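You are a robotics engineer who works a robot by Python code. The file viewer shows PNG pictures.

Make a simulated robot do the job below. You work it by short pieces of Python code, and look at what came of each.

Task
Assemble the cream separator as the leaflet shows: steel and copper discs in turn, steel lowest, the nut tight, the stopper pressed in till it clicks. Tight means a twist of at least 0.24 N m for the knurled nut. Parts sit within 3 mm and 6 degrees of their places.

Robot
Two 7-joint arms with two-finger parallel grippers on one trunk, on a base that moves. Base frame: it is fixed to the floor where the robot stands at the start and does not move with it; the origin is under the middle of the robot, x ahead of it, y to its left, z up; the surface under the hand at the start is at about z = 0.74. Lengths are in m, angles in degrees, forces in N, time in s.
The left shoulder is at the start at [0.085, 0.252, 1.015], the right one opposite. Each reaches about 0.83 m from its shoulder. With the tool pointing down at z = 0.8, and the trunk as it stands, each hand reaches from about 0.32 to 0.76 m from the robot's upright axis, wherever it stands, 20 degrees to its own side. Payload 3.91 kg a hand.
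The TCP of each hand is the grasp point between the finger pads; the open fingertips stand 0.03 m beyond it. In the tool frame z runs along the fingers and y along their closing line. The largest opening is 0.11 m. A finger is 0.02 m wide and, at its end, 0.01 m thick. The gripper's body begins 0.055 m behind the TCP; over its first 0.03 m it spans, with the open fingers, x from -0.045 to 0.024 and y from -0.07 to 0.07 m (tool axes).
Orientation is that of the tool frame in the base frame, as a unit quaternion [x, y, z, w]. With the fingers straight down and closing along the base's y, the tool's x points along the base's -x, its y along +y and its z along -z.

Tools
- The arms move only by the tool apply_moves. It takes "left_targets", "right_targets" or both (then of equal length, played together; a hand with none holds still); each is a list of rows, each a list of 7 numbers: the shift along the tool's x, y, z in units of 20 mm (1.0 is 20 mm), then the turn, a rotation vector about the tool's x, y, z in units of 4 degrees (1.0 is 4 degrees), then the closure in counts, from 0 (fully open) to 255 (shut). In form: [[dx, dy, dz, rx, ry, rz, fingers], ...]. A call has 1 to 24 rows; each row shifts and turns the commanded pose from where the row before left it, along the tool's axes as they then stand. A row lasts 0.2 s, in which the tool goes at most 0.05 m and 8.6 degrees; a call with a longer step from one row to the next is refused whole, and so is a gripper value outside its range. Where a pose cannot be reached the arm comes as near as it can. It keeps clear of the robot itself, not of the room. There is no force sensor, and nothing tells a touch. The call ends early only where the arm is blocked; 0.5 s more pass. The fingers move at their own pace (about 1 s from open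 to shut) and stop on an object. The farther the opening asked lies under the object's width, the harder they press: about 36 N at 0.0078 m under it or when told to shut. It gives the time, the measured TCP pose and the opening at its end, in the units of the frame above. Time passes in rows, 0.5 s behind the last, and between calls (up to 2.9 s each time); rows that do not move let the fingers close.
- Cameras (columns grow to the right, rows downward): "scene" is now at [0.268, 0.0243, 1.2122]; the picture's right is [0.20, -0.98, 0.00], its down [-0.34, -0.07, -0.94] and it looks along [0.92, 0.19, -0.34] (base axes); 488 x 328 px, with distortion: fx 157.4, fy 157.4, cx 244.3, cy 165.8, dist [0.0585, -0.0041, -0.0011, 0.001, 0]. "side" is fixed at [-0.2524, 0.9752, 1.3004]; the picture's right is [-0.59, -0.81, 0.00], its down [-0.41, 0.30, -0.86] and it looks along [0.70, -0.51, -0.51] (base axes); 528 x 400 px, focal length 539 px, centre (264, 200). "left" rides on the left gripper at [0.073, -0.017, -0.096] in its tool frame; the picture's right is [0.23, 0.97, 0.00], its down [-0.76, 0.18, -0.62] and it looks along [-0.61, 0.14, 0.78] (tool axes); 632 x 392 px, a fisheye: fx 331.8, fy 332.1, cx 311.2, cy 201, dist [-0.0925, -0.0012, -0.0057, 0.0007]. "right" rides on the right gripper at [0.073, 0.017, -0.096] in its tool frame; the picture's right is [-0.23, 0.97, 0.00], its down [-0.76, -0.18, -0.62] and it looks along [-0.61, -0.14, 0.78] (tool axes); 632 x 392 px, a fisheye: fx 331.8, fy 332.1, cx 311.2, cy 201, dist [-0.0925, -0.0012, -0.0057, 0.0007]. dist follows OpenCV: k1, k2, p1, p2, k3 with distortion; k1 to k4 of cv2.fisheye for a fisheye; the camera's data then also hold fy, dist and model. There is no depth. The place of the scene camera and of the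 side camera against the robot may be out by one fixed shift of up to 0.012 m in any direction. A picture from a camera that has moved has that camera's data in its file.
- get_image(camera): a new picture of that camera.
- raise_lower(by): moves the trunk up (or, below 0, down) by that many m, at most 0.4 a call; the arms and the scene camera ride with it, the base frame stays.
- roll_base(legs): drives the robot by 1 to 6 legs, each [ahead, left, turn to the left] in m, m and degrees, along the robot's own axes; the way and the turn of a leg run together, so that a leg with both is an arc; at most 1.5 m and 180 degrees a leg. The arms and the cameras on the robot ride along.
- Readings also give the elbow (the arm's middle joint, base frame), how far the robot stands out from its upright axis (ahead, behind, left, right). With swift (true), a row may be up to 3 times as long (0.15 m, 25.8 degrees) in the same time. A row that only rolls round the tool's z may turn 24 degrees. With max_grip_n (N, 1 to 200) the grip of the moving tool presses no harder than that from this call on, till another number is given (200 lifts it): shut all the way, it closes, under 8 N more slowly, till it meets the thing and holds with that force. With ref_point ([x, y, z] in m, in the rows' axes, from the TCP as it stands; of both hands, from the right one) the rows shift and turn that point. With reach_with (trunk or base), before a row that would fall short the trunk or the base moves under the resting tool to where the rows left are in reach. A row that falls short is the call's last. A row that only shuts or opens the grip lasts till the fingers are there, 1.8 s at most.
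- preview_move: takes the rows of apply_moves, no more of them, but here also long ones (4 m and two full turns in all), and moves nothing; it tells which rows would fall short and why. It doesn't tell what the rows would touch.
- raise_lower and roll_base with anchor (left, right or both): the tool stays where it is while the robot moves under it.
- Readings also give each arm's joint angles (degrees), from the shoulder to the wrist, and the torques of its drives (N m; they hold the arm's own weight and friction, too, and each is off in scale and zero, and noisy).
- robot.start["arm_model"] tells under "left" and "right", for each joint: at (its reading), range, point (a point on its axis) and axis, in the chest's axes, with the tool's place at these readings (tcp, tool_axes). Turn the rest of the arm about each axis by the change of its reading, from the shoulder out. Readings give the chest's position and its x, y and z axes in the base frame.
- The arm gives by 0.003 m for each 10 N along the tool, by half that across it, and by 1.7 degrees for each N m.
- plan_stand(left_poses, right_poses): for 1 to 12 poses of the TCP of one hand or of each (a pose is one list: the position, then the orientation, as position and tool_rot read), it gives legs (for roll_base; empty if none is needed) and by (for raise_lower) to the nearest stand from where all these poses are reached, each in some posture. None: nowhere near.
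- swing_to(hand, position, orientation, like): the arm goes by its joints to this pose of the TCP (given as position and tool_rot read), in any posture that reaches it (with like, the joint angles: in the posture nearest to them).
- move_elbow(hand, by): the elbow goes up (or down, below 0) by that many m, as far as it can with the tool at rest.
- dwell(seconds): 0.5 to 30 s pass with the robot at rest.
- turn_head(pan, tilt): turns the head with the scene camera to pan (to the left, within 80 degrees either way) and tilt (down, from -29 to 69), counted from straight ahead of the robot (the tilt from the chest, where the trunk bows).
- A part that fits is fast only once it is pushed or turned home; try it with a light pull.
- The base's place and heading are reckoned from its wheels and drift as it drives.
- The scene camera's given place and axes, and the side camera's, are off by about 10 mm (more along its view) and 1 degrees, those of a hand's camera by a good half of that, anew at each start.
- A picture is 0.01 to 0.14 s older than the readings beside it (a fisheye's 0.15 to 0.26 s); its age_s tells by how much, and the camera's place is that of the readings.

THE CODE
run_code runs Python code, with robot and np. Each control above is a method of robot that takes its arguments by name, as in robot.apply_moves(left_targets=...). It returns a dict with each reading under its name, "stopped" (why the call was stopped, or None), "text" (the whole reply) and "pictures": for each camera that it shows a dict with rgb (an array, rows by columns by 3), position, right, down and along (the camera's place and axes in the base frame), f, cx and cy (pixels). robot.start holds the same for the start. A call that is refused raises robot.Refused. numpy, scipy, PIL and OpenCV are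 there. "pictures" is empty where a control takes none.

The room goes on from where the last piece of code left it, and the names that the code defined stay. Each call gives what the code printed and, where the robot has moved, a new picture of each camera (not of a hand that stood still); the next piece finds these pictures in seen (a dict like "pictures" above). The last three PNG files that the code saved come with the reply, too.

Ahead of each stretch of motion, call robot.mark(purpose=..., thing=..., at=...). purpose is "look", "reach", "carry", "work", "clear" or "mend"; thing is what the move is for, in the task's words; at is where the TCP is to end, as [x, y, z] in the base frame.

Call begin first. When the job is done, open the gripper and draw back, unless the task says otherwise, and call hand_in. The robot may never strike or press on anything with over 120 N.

Request:
begin()

```text
The code runs in /workdir/runs/start0.
t: 0.0
left_position: [0.3064, 0.4612, 1.0742]
left_tool_rot: [-0.001, 1.0, 0.0, 0.001]
left_grip_width: 0.1101
left_joint angles: [65.9, 125.5, -7.2, 115.6, 129.8, -99.6, 16.9]
left_joint torques: [2.67, 10.89, 6.23, -3.77, 0.06, -0.05, -0.02]
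left_elbow: [0.0131, 0.5249, 1.1928]
right_position: [0.3647, 0.0164, 1.1429]
right_tool_rot: [0.0, 1.0, 0.001, 0.0]
right_grip_width: 0.1098
right_joint angles: [153.8, 5.3, -65.0, 88.3, 121.2, -115.2, 96.6]
right_joint torques: [14.22, 2.52, 6.66, -2.27, 0.07, 0.07, -0.07]
right_elbow: [0.3676, -0.2555, 1.1851]
trunk travel left (down, up): [-0.275, 0.239]
robot x, y, heading: [0.0012, 0.0018, -0.0]
stands out: [0.447, 0.319, 0.601, 0.324]
chest position: [0.0671, 0.0, 1.0261]
chest axes: [[0.82, 0.0, -0.5723], [0.0, 1.0, 0.0], [0.5723, 0.0, 0.82]]
head pan, tilt: [11.8, 20.1]
at 0 s; pictures: scene, right, left, side
```

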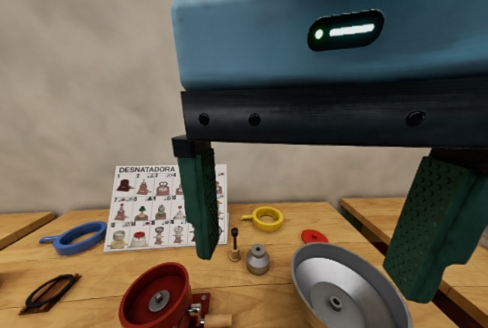

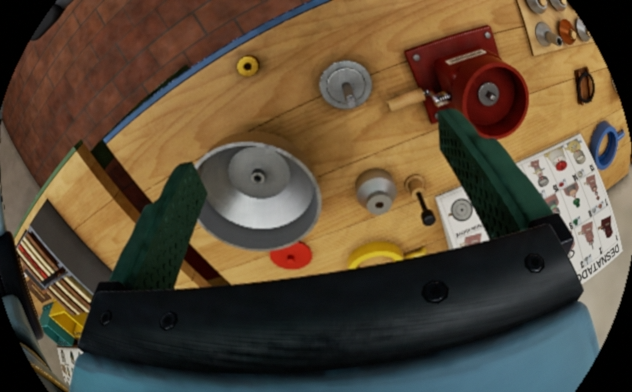

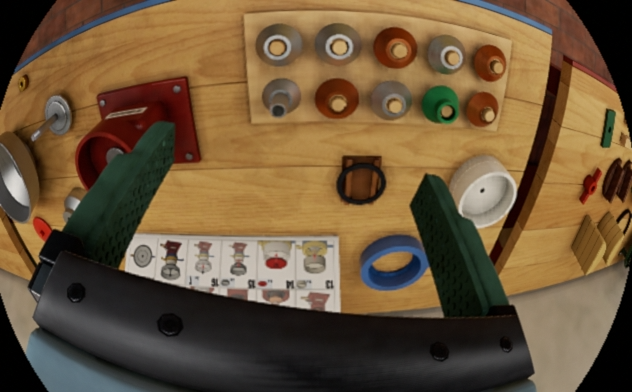

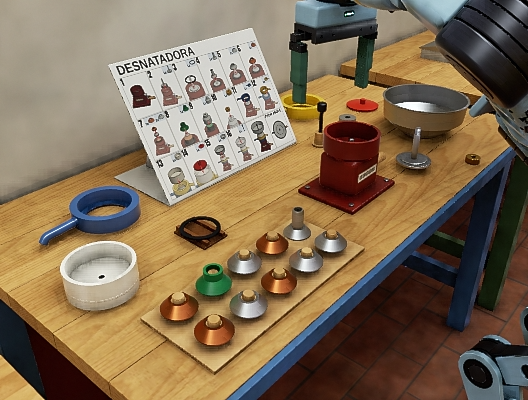

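```python
import numpy as np, cv2, os
from PIL import Image
print(os.getcwd(), os.listdir('.'))
def show(d,ind=0):
    for k,v in d.items():
        if isinstance(v,dict):
            print(' '*ind,k,':'); show(v,ind+2)
        elif isinstance(v,np.ndarray) and v.ndim==3: print(' '*ind,k,v.shape)
        else: print(' '*ind,k,v)
show(robot.start)
print([m for m in dir(robot) if not m.startswith('_')])
P=robot.start['pictures']
im=Image.fromarray(P['side']['rgb']).crop((100,15,310,215)).resize((1260,1200),Image.LANCZOS); im.save('a.png')
```

```text
/workdir/runs/start0 ['now.json', '.link', '.new', '.mark', '.shown', 'printed.txt', 'pics']
 stopped None
 text t: 0.0
left_position: [0.3064, 0.4612, 1.0742]
left_tool_rot: [-0.001, 1.0, 0.0, 0.001]
left_grip_width: 0.1101
left_joint angles: [65.9, 125.5, -7.2, 115.6, 129.8, -99.6, 16.9]
left_joint torques: [2.67, 10.89, 6.23, -3.77, 0.06, -0.05, -0.02]
left_elbow: [0.0131, 0.5249, 1.1928]
right_position: [0.3647, 0.0164, 1.1429]
right_tool_rot: [0.0, 1.0, 0.001, 0.0]
right_grip_width: 0.1098
right_joint angles: [153.8, 5.3, -65.0, 88.3, 121.2, -115.2, 96.6]
right_joint torques: [14.22, 2.52, 6.66, -2.27, 0.07, 0.07, -0.07]
right_elbow: [0.3676, -0.2555, 1.1851]
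trunk travel left (down, up): [-0.275, 0.239]
robot x, y, heading: [0.0012, 0.0018, -0.0]
stands out: [0.447, 0.319, 0.601, 0.324]
chest position: [0.0671, 0.0, 1.0261]
chest axes: [[0.82, 0.0, -0.5723], [0.0, 1.0, 0.0], [0.5723, 0.0, 0.82]]
head pan, tilt: [11.8, 20.1]
 t 0.0
 left_position [0.3064, 0.4612, 1.0742]
 left_tool_rot [-0.001, 1.0, 0.0, 0.001]
 left_grip_width 0.1101
 left_joint angles [65.9, 125.5, -7.2, 115.6, 129.8, -99.6, 16.9]
 left_joint torques [2.67, 10.89, 6.23, -3.77, 0.06, -0.05, -0.02]
 left_elbow [0.0131, 0.5249, 1.1928]
 right_position [0.3647, 0.0164, 1.1429]
 right_tool_rot [0.0, 1.0, 0.001, 0.0]
 right_grip_width 0.1098
 right_joint angles [153.8, 5.3, -65.0, 88.3, 121.2, -115.2, 96.6]
 right_joint torques [14.22, 2.52, 6.66, -2.27, 0.07, 0.07, -0.07]
 right_elbow [0.3676, -0.2555, 1.1851]
 trunk travel left (down, up) [-0.275, 0.239]
 robot x, y, heading [0.0012, 0.0018, -0.0]
 stands out [0.447, 0.319, 0.601, 0.324]
 chest position [0.0671, 0.0, 1.0261]
 chest axes [[0.82, 0.0, -0.5723], [0.0, 1.0, 0.0], [0.5723, 0.0, 0.82]]
 head pan, tilt [11.8, 20.1]
 pictures :
   scene :
     position [0.268  0.0243 1.2122]
     right [ 0.2049 -0.9788  0.    ]
     down [-0.3356 -0.0703 -0.9394]
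     along [ 0.9194  0.1925 -0.3429]
     f 157.4
     cx 244.3
     cy 165.8
     fy 157.4
     dist [ 0.0585 -0.0041 -0.0011  0.001   0.    ]
     model radial
     age_s 0.04
     rgb (328, 488, 3)
   right :
     position [0.2941 0.0333 1.239 ]
     right [ 2.267e-01  9.740e-01 -4.000e-04]
     down [ 0.762 -0.177  0.623]
     along [ 0.6067 -0.1415 -0.7823]
     f 331.8
     cx 311.2
     cy 201.0
     fy 332.1
     dist [-0.0925 -0.0012 -0.0057  0.0007]
     model fisheye
     age_s 0.235
     rgb (392, 632, 3)
   left :
     position [0.2327 0.4439 1.1711]
     right [-2.288e-01  9.735e-01 -6.000e-04]
     down [0.7603 0.1791 0.6244]
     along [ 0.6079  0.1424 -0.7812]
     f 331.8
     cx 311.2
     cy 201.0
     fy 332.1
     dist [-0.0925 -0.0012 -0.0057  0.0007]
     model fisheye
     age_s 0.221
     rgb (392, 632, 3)
   side :
     position [-0.2524  0.9752  1.3004]
     right [-0.5882 -0.8087  0.    ]
     down [-0.4086  0.2972 -0.863 ]
     along [ 0.6979 -0.5076 -0.5052]
     f 539.4
     cx 264.0
     cy 200.0
     age_s 0.084
     rgb (400, 528, 3)
 arm_model :
   left :
     at [65.91, 125.51, -7.22, 115.56, 129.78, -99.57, 16.87]
     range [[-66.0, 170.0], [-23.0, 147.0], [-147.0, 147.0], [2.0, 144.0], [-164.0, 164.0], [-115.0, 115.0], [-172.0, 172.0]]
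     point [[0.02, 0.182, 0.0], [0.02, 0.252, 0.0], [-0.0329, 0.3333, 0.0237], [-0.1415, 0.5251, 0.1048], [-0.0827, 0.52, 0.189], [0.059, 0.4604, 0.3304], [0.0905, 0.4605, 0.2853]]
     axis [[0.0, -1.0, 0.0], [0.4081, 0.0, 0.9129], [0.5303, -0.814, -0.2371], [0.6859, 0.5762, -0.4444], [-0.6784, 0.2853, -0.6771], [-0.2365, -0.9573, -0.1664], [-0.5732, -0.0009, 0.8194]]
     slides [False, False, False, False, False, False, False]
     tcp [0.1679, 0.4606, 0.1747]
     tool_axes [[-0.8194, -0.001, -0.5732], [-0.0013, 1.0, 0.0001], [0.5732, 0.0009, -0.8194]]
   right :
     at [153.84, 5.33, -64.98, 88.27, 121.18, -115.16, 96.59]
     range [[-66.0, 170.0], [-23.0, 147.0], [-147.0, 147.0], [2.0, 144.0], [-164.0, 164.0], [-115.0, 115.0], [-172.0, 172.0]]
     point [[0.02, -0.182, 0.0], [0.02, -0.252, 0.0], [0.0638, -0.2613, 0.0892], [0.1558, -0.2558, 0.3053], [0.137, -0.1711, 0.3602], [0.0682, 0.0167, 0.4206], [0.0997, 0.0167, 0.3755]]
     axis [[0.0, -1.0, 0.0], [0.8975, 0.0, -0.4409], [0.439, -0.0929, 0.8937], [-0.8306, -0.4211, 0.3643], [-0.3291, 0.899, 0.2888], [0.8143, 0.1153, 0.5689], [0.5727, 0.0001, -0.8198]]
     slides [False, False, False, False, False, False, False]
     tcp [0.177, 0.0167, 0.2648]
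     tool_axes [[-0.8198, -0.0005, -0.5727], [-0.0005, 1.0, -0.0003], [0.5727, 0.0001, -0.8198]]
['Refused', 'start']
at 0 s; pictures: a.png
```

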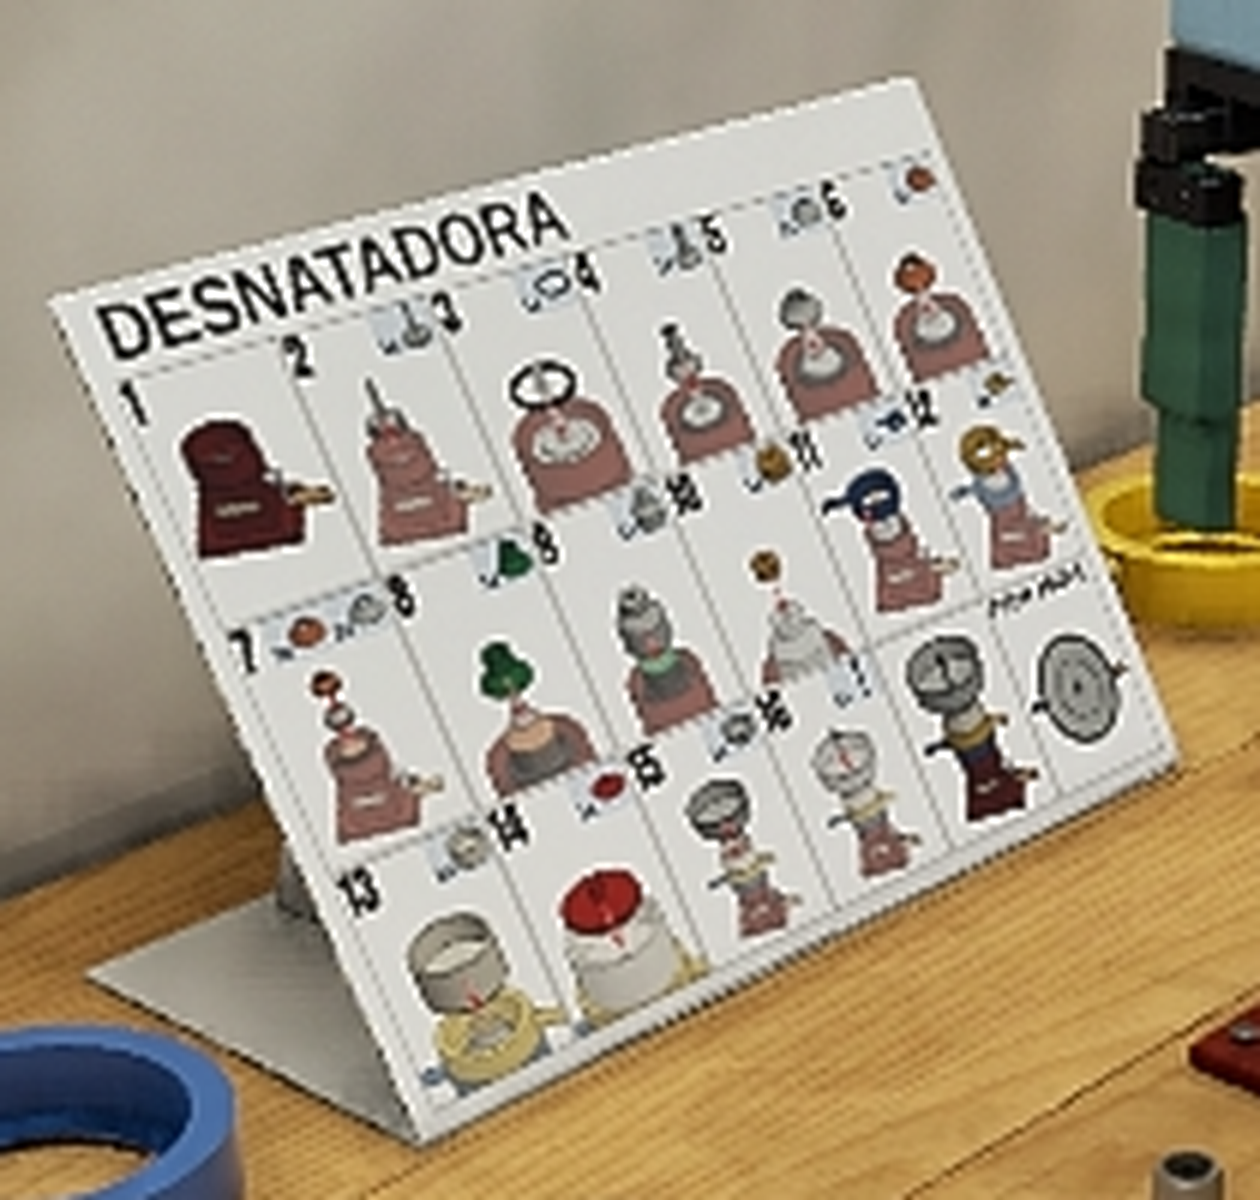

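```python
def crop(pic,box,scale,name):
    a=pic['rgb'] if isinstance(pic,dict) else pic
    im=Image.fromarray(a).crop(box); im=im.resize((int(im.width*scale),int(im.height*scale)),Image.BICUBIC); im.save(name)
crop(P['side'],(0,150,400,400),3.5,'a.png')
crop(P['side'],(260,60,528,240),5,'b.png')
crop(P['right'],(160,0,632,300),3,'c.png')
print(os.listdir('pics')); print(open('now.json').read()[:600])
```

```text
['001_scene.png', '001_right.png', '000_scene.png', '000_left.json', '001_right.json', '000_left.png', '000_scene.json', '001_side.png', '001_side.json', '000_right.png', '001_left.png', '001_left.json', '000_side.json', '001_scene.json', '000_right.json', '000_side.png']
{"scene": "pics/001_scene", "right": "pics/001_right", "left": "pics/001_left", "side": "pics/001_side"}
at 0 s; pictures: a.png, b.png, c.png
```

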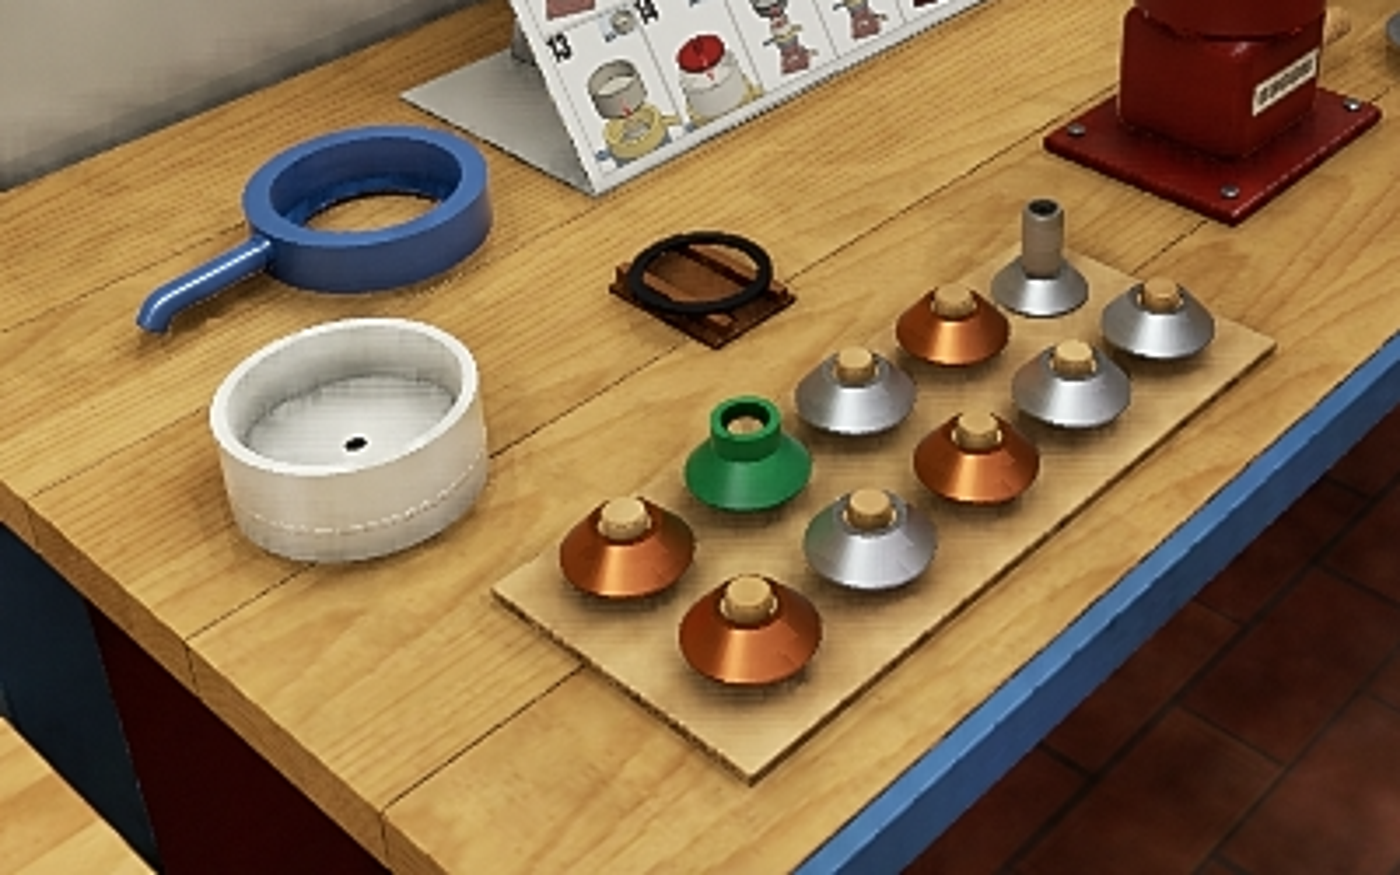

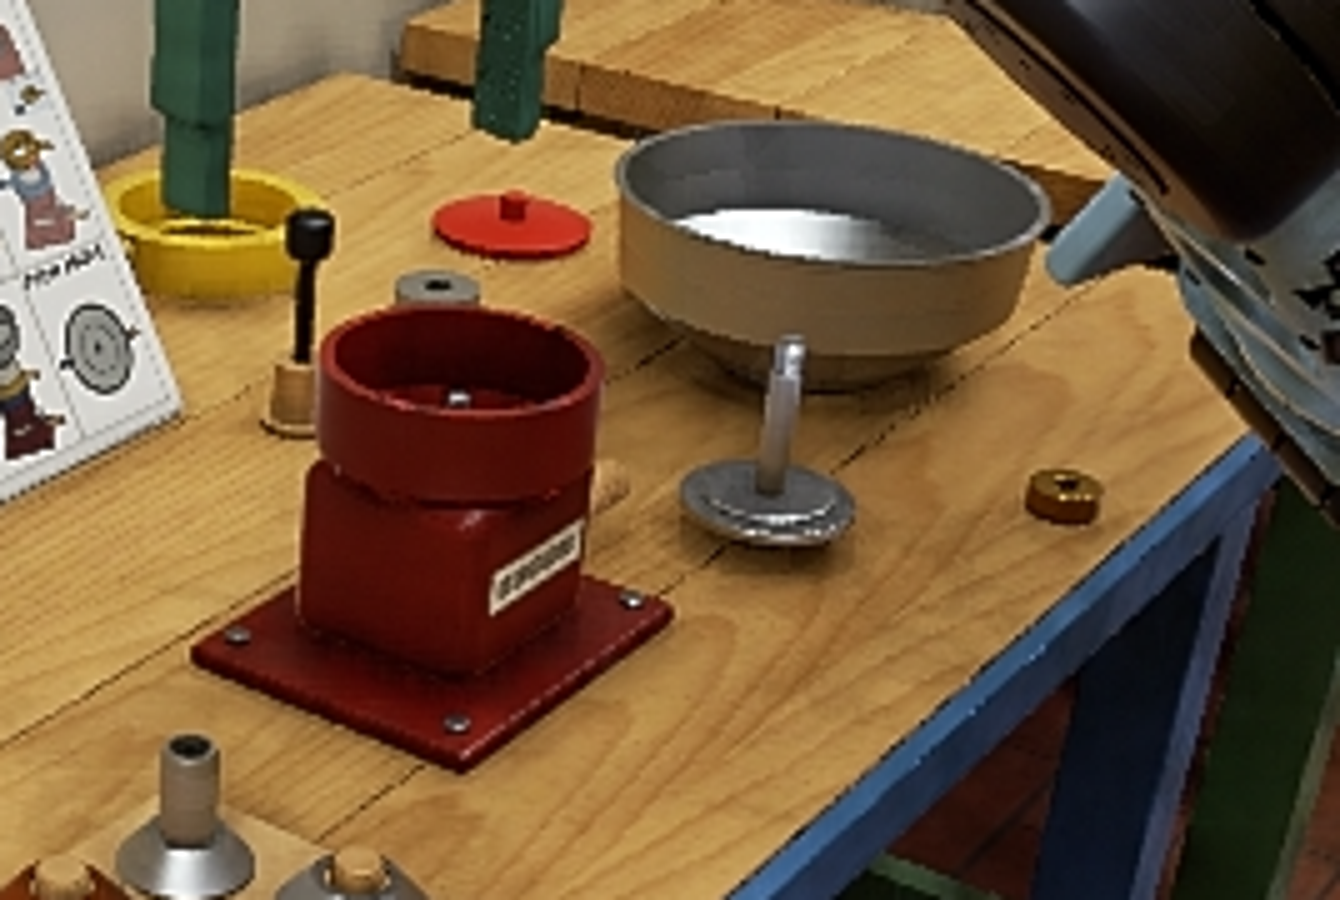

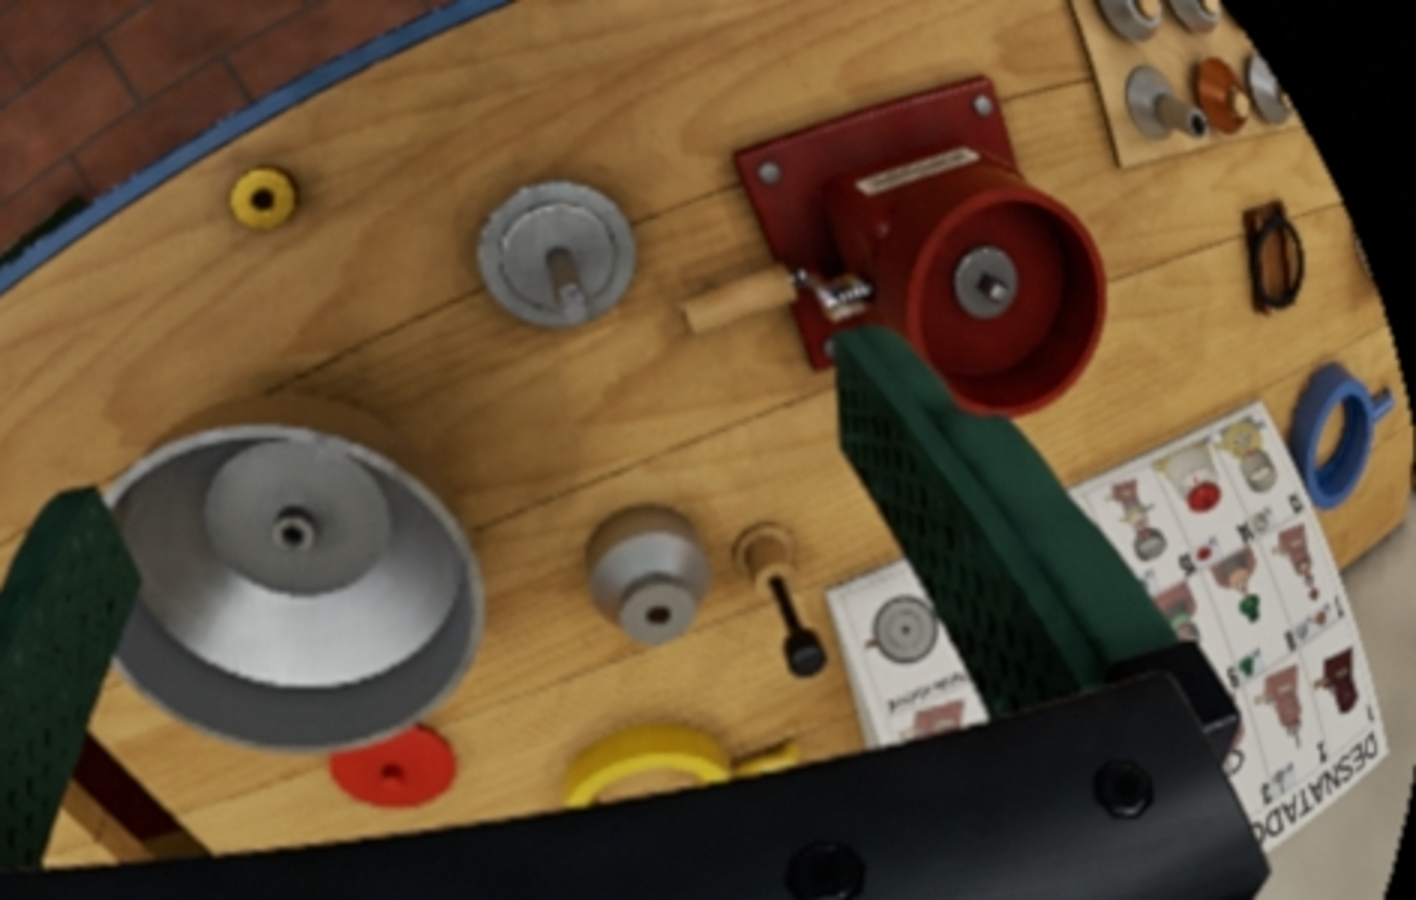

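```python
from scipy.spatial.transform import Rotation as Rot
from scipy.optimize import least_squares
np.set_printoptions(precision=4,suppress=True,linewidth=160)
def camR(p): 
    R=np.array([p['right'],p['down'],p['along']],float)
    U,_,Vt=np.linalg.svd(R); return U@Vt
def proj_cam(p,c):
    c=np.asarray(c,float); f=p['f']; fy=p.get('fy',f); m=p.get('model',None)
    x,y,z=c[...,0],c[...,1],c[...,2]
    if m=='fisheye':
        r=np.hypot(x,y)+1e-12; th=np.arctan2(r,z); k=p['dist']
        td=th*(1+k[0]*th**2+k[1]*th**4+k[2]*th**6+k[3]*th**8)
        u=td*x/r; v=td*y/r
    else:
        u=x/z; v=y/z
        if m=='radial':
            k1,k2,p1,p2,k3=p['dist']; r2=u*u+v*v; s=1+k1*r2+k2*r2**2+k3*r2**3
            u,v=u*s+2*p1*u*v+p2*(r2+2*u*u), v*s+p1*(r2+2*v*v)+2*p2*u*v
    return np.stack([p['cx']+f*u,p['cy']+fy*v],-1)
def proj(p,X):
    return proj_cam(p,(np.asarray(X,float)-np.asarray(p['position']))@camR(p).T)
def ray_cam(p,uv):
    uv=np.asarray(uv,float); f=p['f']; fy=p.get('fy',f); m=p.get('model',None)
    u=(uv[...,0]-p['cx'])/f; v=(uv[...,1]-p['cy'])/fy
    if m=='fisheye':
        td=np.hypot(u,v)+1e-12; k=p['dist']; th=td.copy()
        for i in range(20):
            g=th*(1+k[0]*th**2+k[1]*th**4+k[2]*th**6+k[3]*th**8)-td
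            dg=1+3*k[0]*th**2+5*k[1]*th**4+7*k[2]*th**6+9*k[3]*th**8
            th=th-g/dg
        d=np.stack([np.sin(th)*u/td,np.sin(th)*v/td,np.cos(th)],-1)
    else:
        x,y=u.copy(),v.copy()
        if m=='radial':
            k1,k2,p1,p2,k3=p['dist']
            for i in range(40):
                r2=x*x+y*y; s=1+k1*r2+k2*r2**2+k3*r2**3
                x,y=(u-2*p1*x*y-p2*(r2+2*x*x))/s,(v-p1*(r2+2*y*y)-2*p2*x*y)/s
        d=np.stack([x,y,np.ones_like(x)],-1); d=d/np.linalg.norm(d,axis=-1,keepdims=True)
    return d
def ray(p,uv): return ray_cam(p,uv)@camR(p)
def onz(p,uv,z):
    d=ray(p,uv); o=np.asarray(p['position']); t=(z-o[2])/d[...,2]; return o+d*t[...,None]
def tri(obs):
    A=np.zeros((3,3)); b=np.zeros(3)
    for p,uv in obs:
        d=ray(p,uv); M=np.eye(3)-np.outer(d,d); A+=M; b+=M@np.asarray(p['position'])
    X=np.linalg.solve(A,b)
    return X,[np.round(proj(p,X)-uv,1) for p,uv in obs]
def topview(p,z,xr,yr,res=0.001,grid=0.05,name=None):
    xs=np.arange(xr[1],xr[0],-res); ys=np.arange(yr[1],yr[0],-res)
    X=np.stack(list(np.meshgrid(xs,ys,indexing='ij'))+[np.full((len(xs),len(ys)),z)],-1)
    uv=proj(p,X).astype(np.float32)
    im=cv2.remap(p['rgb'],uv[...,0],uv[...,1],cv2.INTER_CUBIC)
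    if grid:
        for x in np.arange(np.ceil(xr[0]/grid)*grid,xr[1],grid):
            r=int(round((xr[1]-x)/res)); cv2.line(im,(0,r),(12,r),(0,255,255),1); cv2.putText(im,'%.2f'%x,(14,r+4),0,0.4,(0,255,255),1)
            for y in np.arange(np.ceil(yr[0]/grid)*grid,yr[1],grid):
                c=int(round((yr[1]-y)/res)); cv2.drawMarker(im,(c,r),(0,255,255),cv2.MARKER_CROSS,5,1)
        for y in np.arange(np.ceil(yr[0]/grid)*grid,yr[1],grid):
            c=int(round((yr[1]-y)/res)); cv2.putText(im,'%.2f'%y,(c-16,12),0,0.4,(0,255,255),1)
    if name: Image.fromarray(im).save(name)
    return im
topview(P['left'],0.74,(0.2,0.95),(-0.45,0.95),name='a.png')
topview(P['right'],0.74,(0.2,0.95),(-0.45,0.95),name='b.png')
topview(P['side'],0.74,(0.2,0.95),(-0.45,0.95),name='c.png')
```

```text
at 0 s; pictures: a.png, b.png, c.png
```

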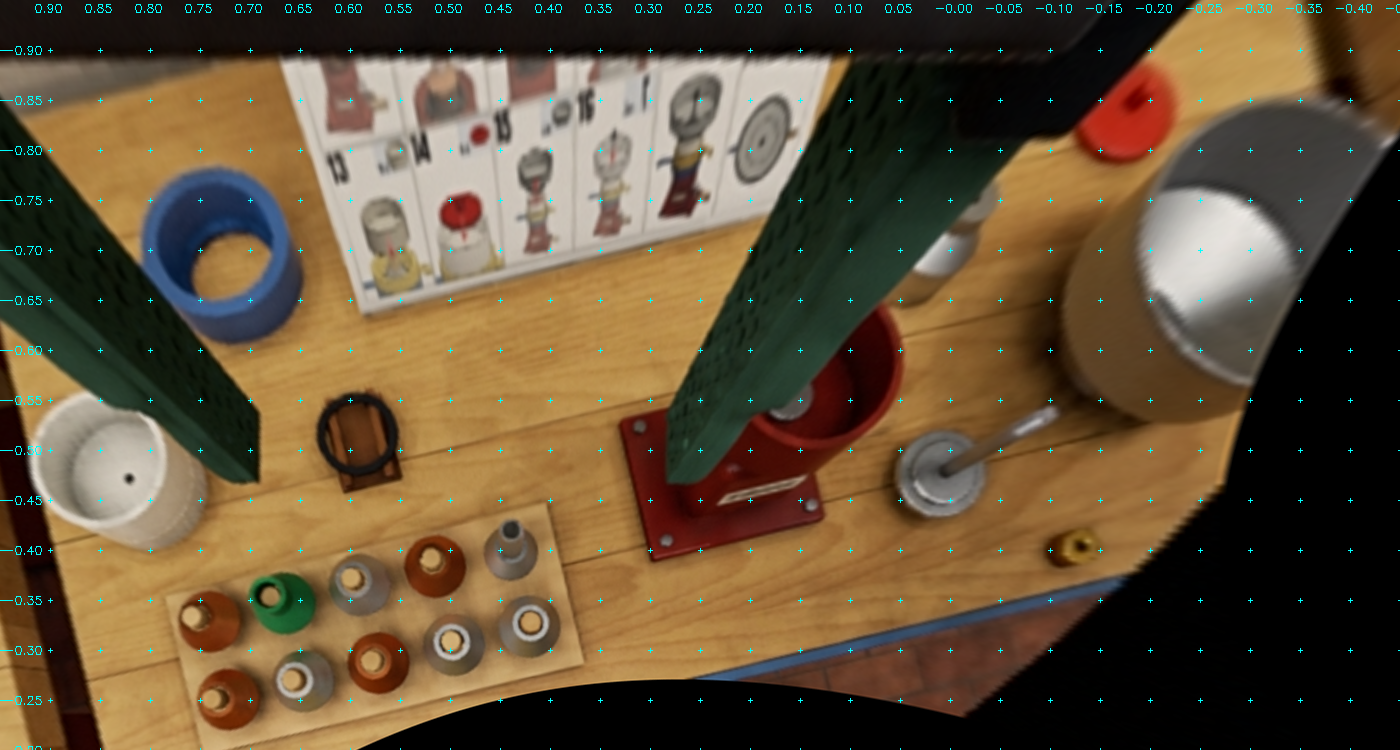

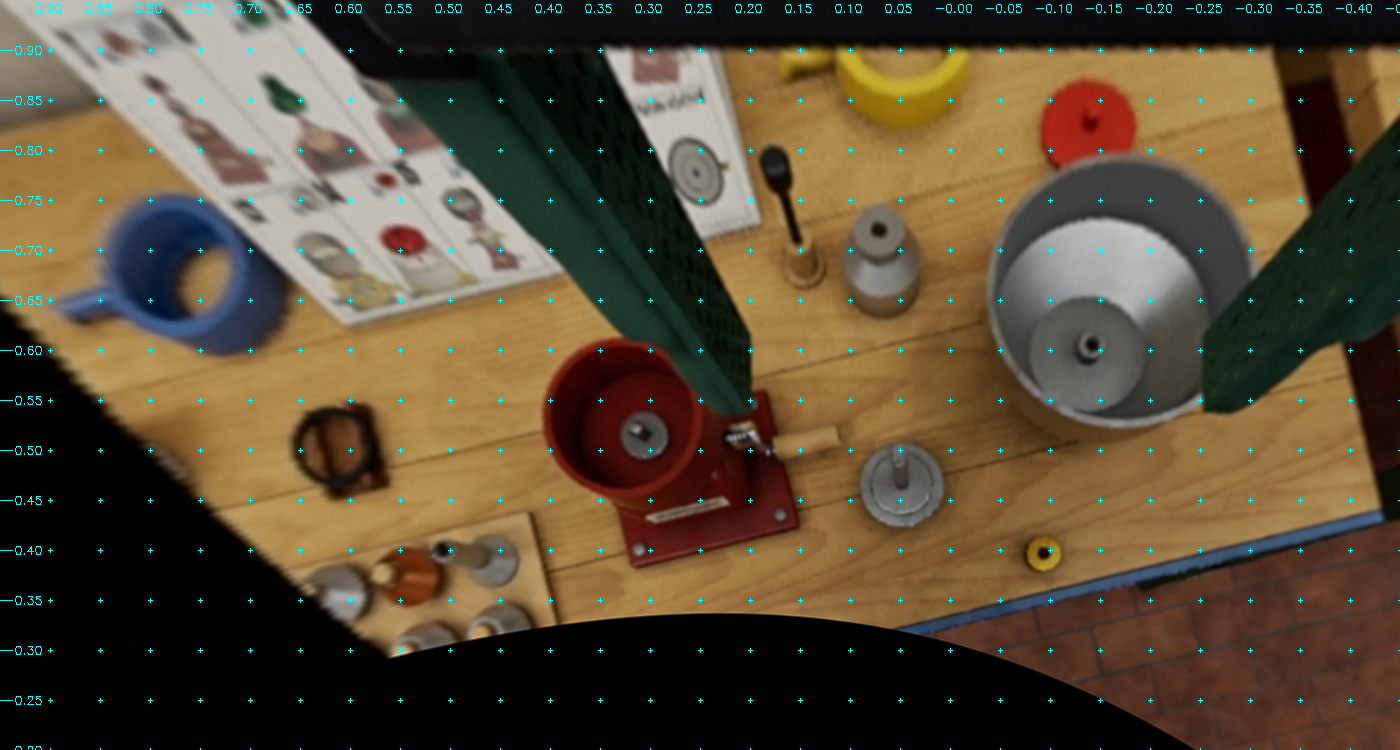

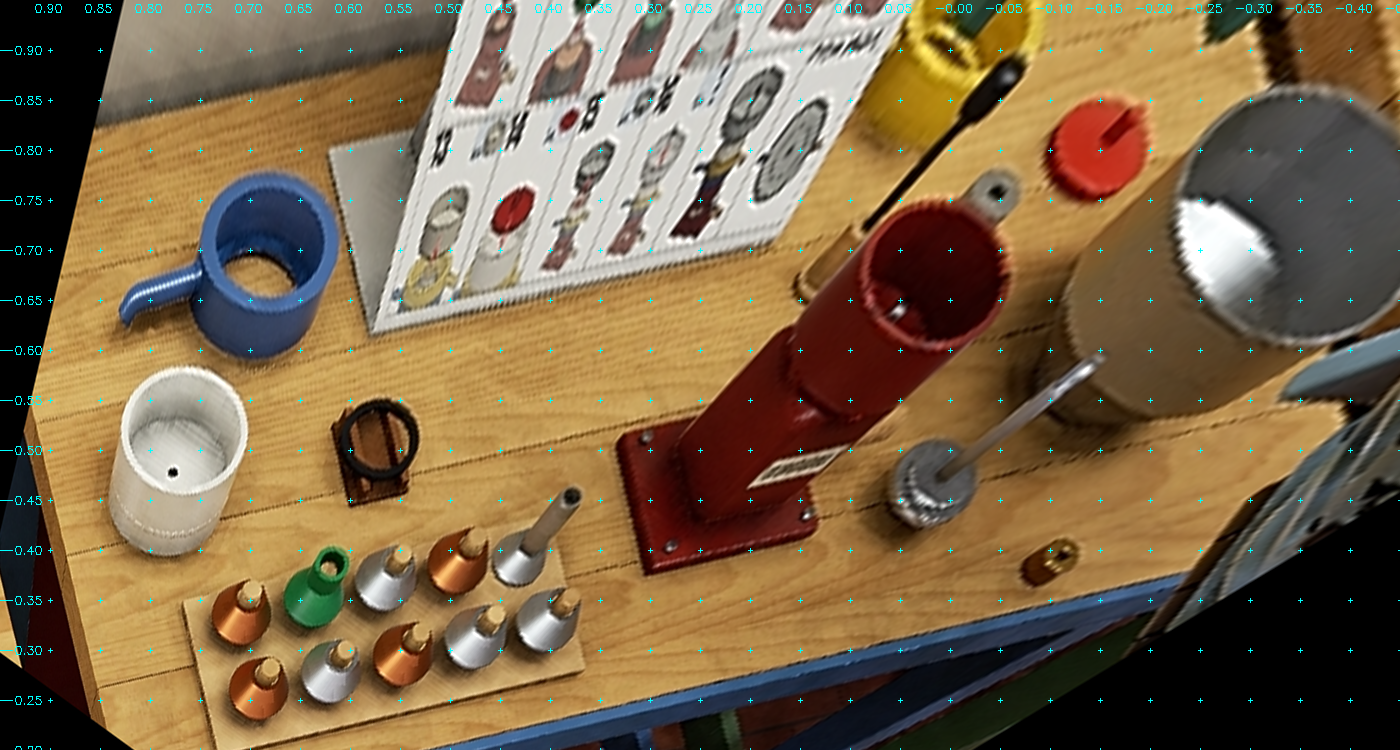

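```python
def zoom(p,box,s,name=None,curves=None,pts=None,tick=10,gamma=1.0):
    a=p['rgb'] if isinstance(p,dict) else p
    x0,y0,x1,y1=box
    M=np.array([[s,0,-(x0-0.5)*s-0.5],[0,s,-(y0-0.5)*s-0.5]],float)
    im=cv2.warpAffine(a,M,(int((x1-x0)*s),int((y1-y0)*s)),flags=cv2.INTER_CUBIC)
    if gamma!=1: im=(255*(im/255.)**gamma).astype(np.uint8)
    T=lambda uv: np.asarray(uv,float)*s+M[:,2]
    if tick:
        for u in range(int(np.ceil(x0/tick)*tick),x1,tick):
            c=int(round(T([u,0])[0])); cv2.line(im,(c,0),(c,8),(0,255,255),1)
            if (u//tick)%2==0 or tick*s>45: cv2.putText(im,str(u),(c-12,20),0,0.42,(0,255,255),1)
        for v in range(int(np.ceil(y0/tick)*tick),y1,tick):
            r=int(round(T([0,v])[1])); cv2.line(im,(0,r),(8,r),(0,255,255),1)
            if (v//tick)%2==0 or tick*s>45: cv2.putText(im,str(v),(10,r+4),0,0.42,(0,255,255),1)
    cols=[(0,255,0),(255,0,255),(0,200,255),(255,255,0),(255,80,80),(255,255,255)]
    for i,c in enumerate(curves or []):
        q=T(c)
        for k in range(len(q)):
            if np.all(np.isfinite(q[k])) and abs(q[k]).max()<1e4: cv2.circle(im,(int(round(q[k,0])),int(round(q[k,1]))),1,cols[i%6],-1)
    for i,c in enumerate(pts or []):
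        q=T(c); cv2.drawMarker(im,(int(round(q[0])),int(round(q[1]))),cols[i%6],cv2.MARKER_CROSS,12,1)
    if name: Image.fromarray(im).save(name)
    return im
zoom(P['left'],(0,0,320,260),4.4,'a.png')
zoom(P['left'],(230,0,550,300),4.4,'b.png')
zoom(P['scene'],(0,150,420,328),3.5,'c.png')
```

```text
at 0 s; pictures: a.png, b.png, c.png
```

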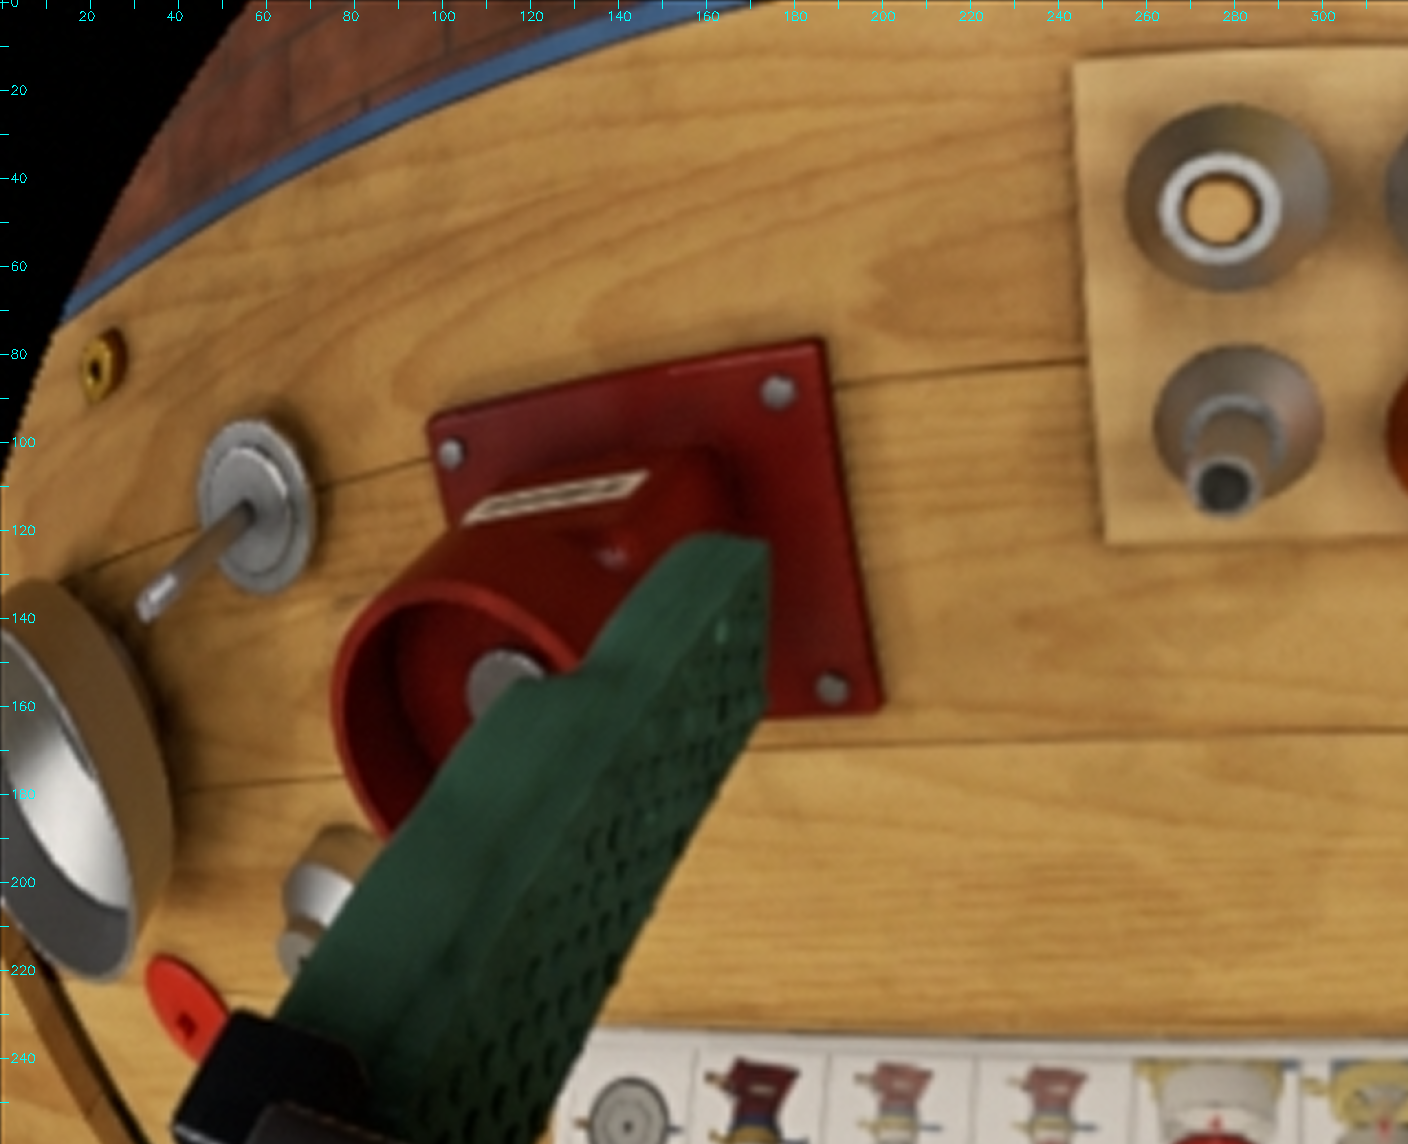

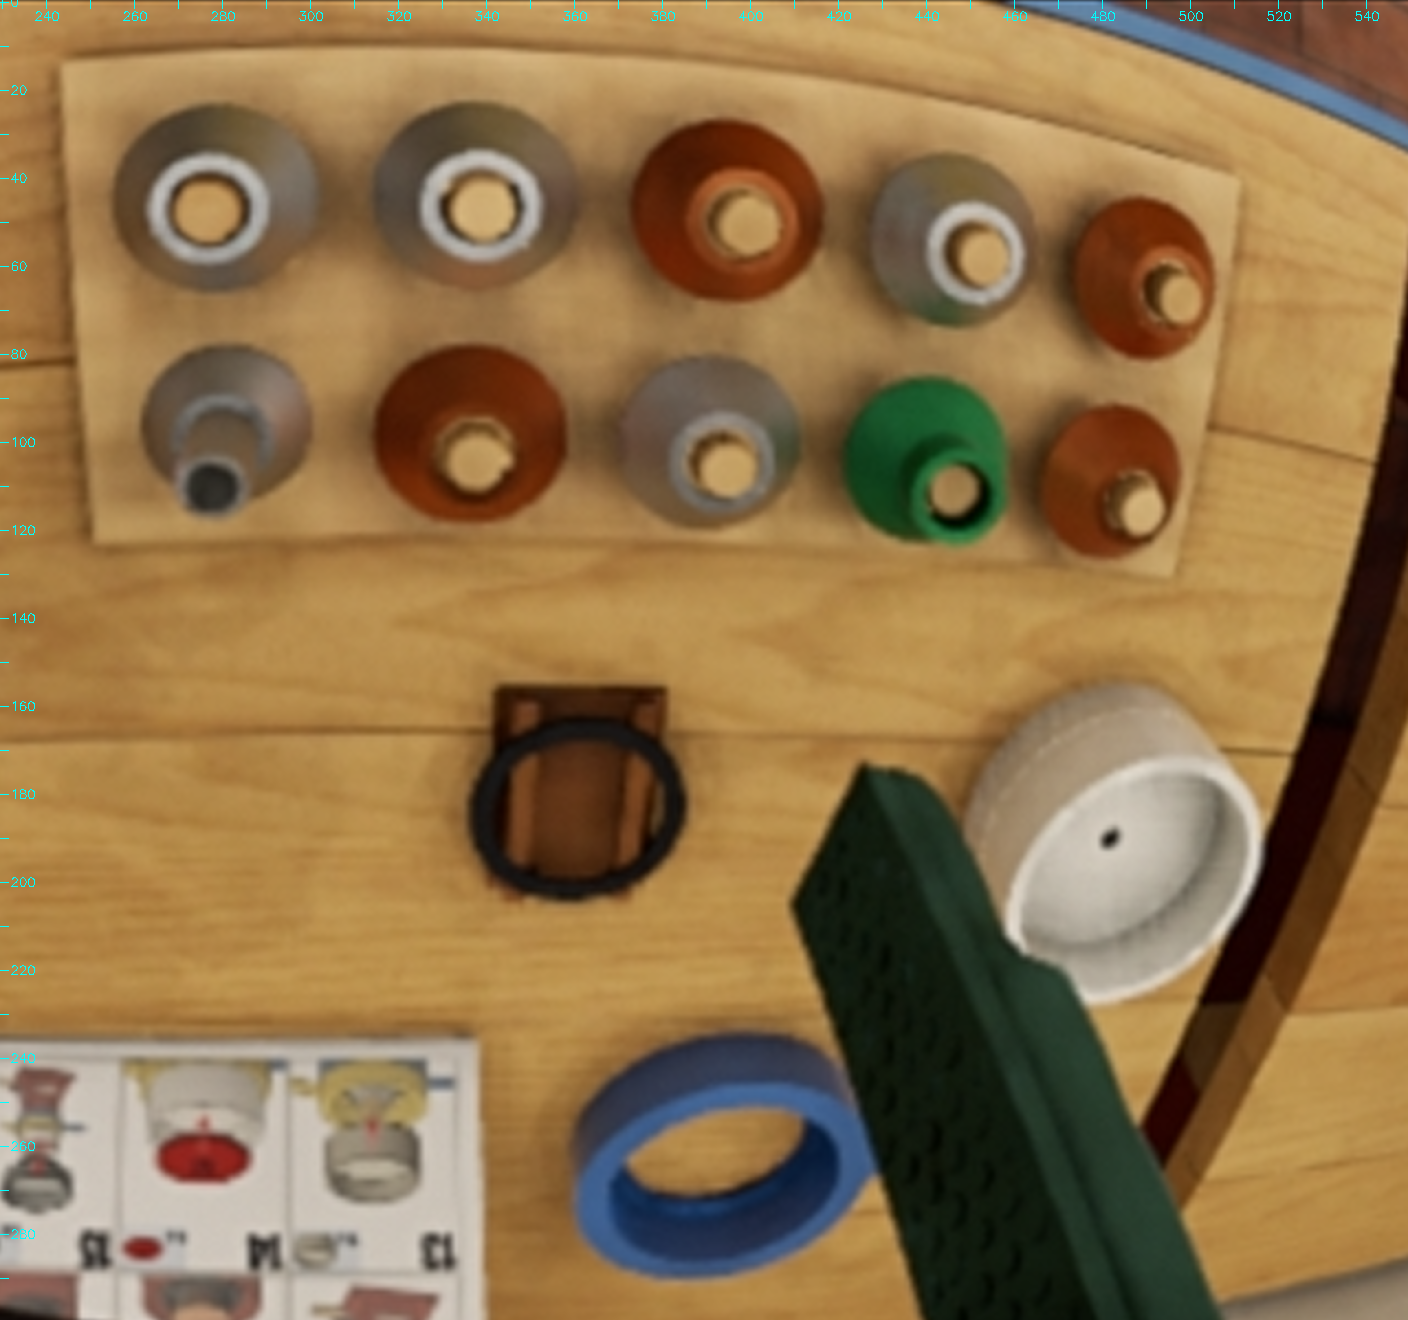

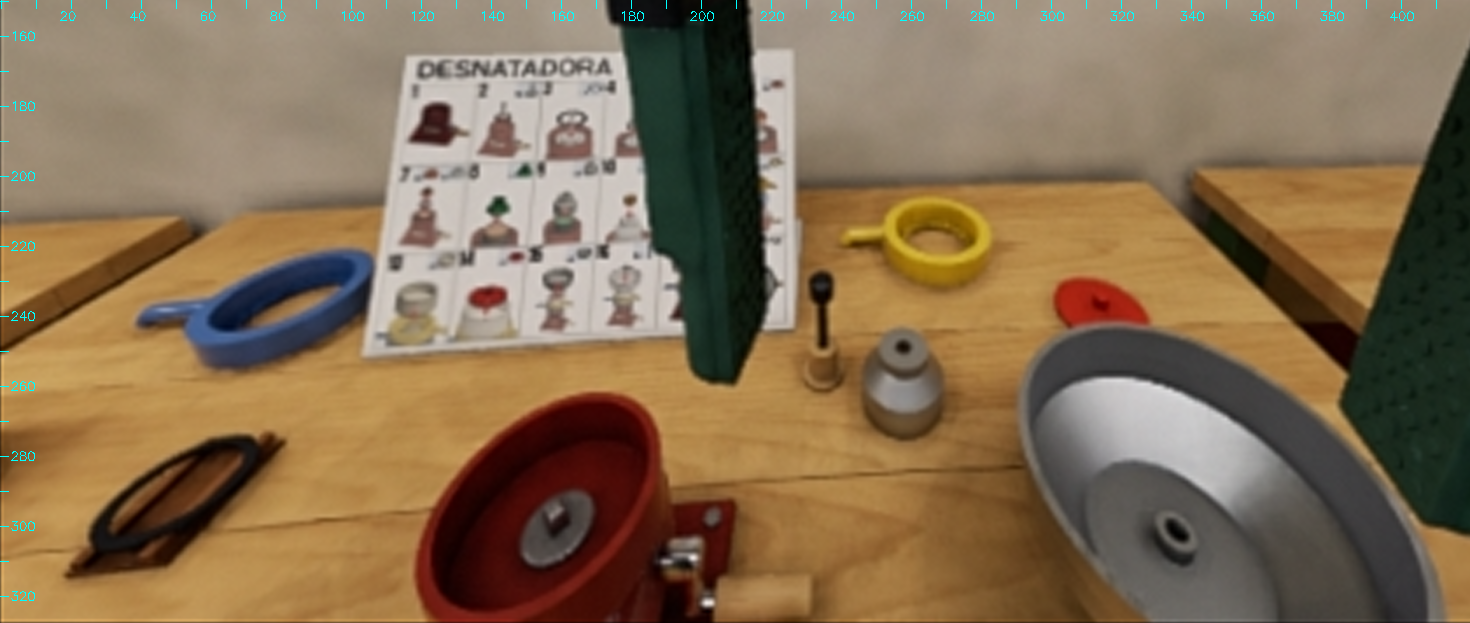

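```python
zoom(P['right'],(310,10,550,160),6,'a.png')
zoom(P['right'],(180,40,460,290),5,'b.png')
zoom(P['side'],(270,80,500,230),6,'c.png')
```

```text
at 0 s; pictures: a.png, b.png, c.png
```

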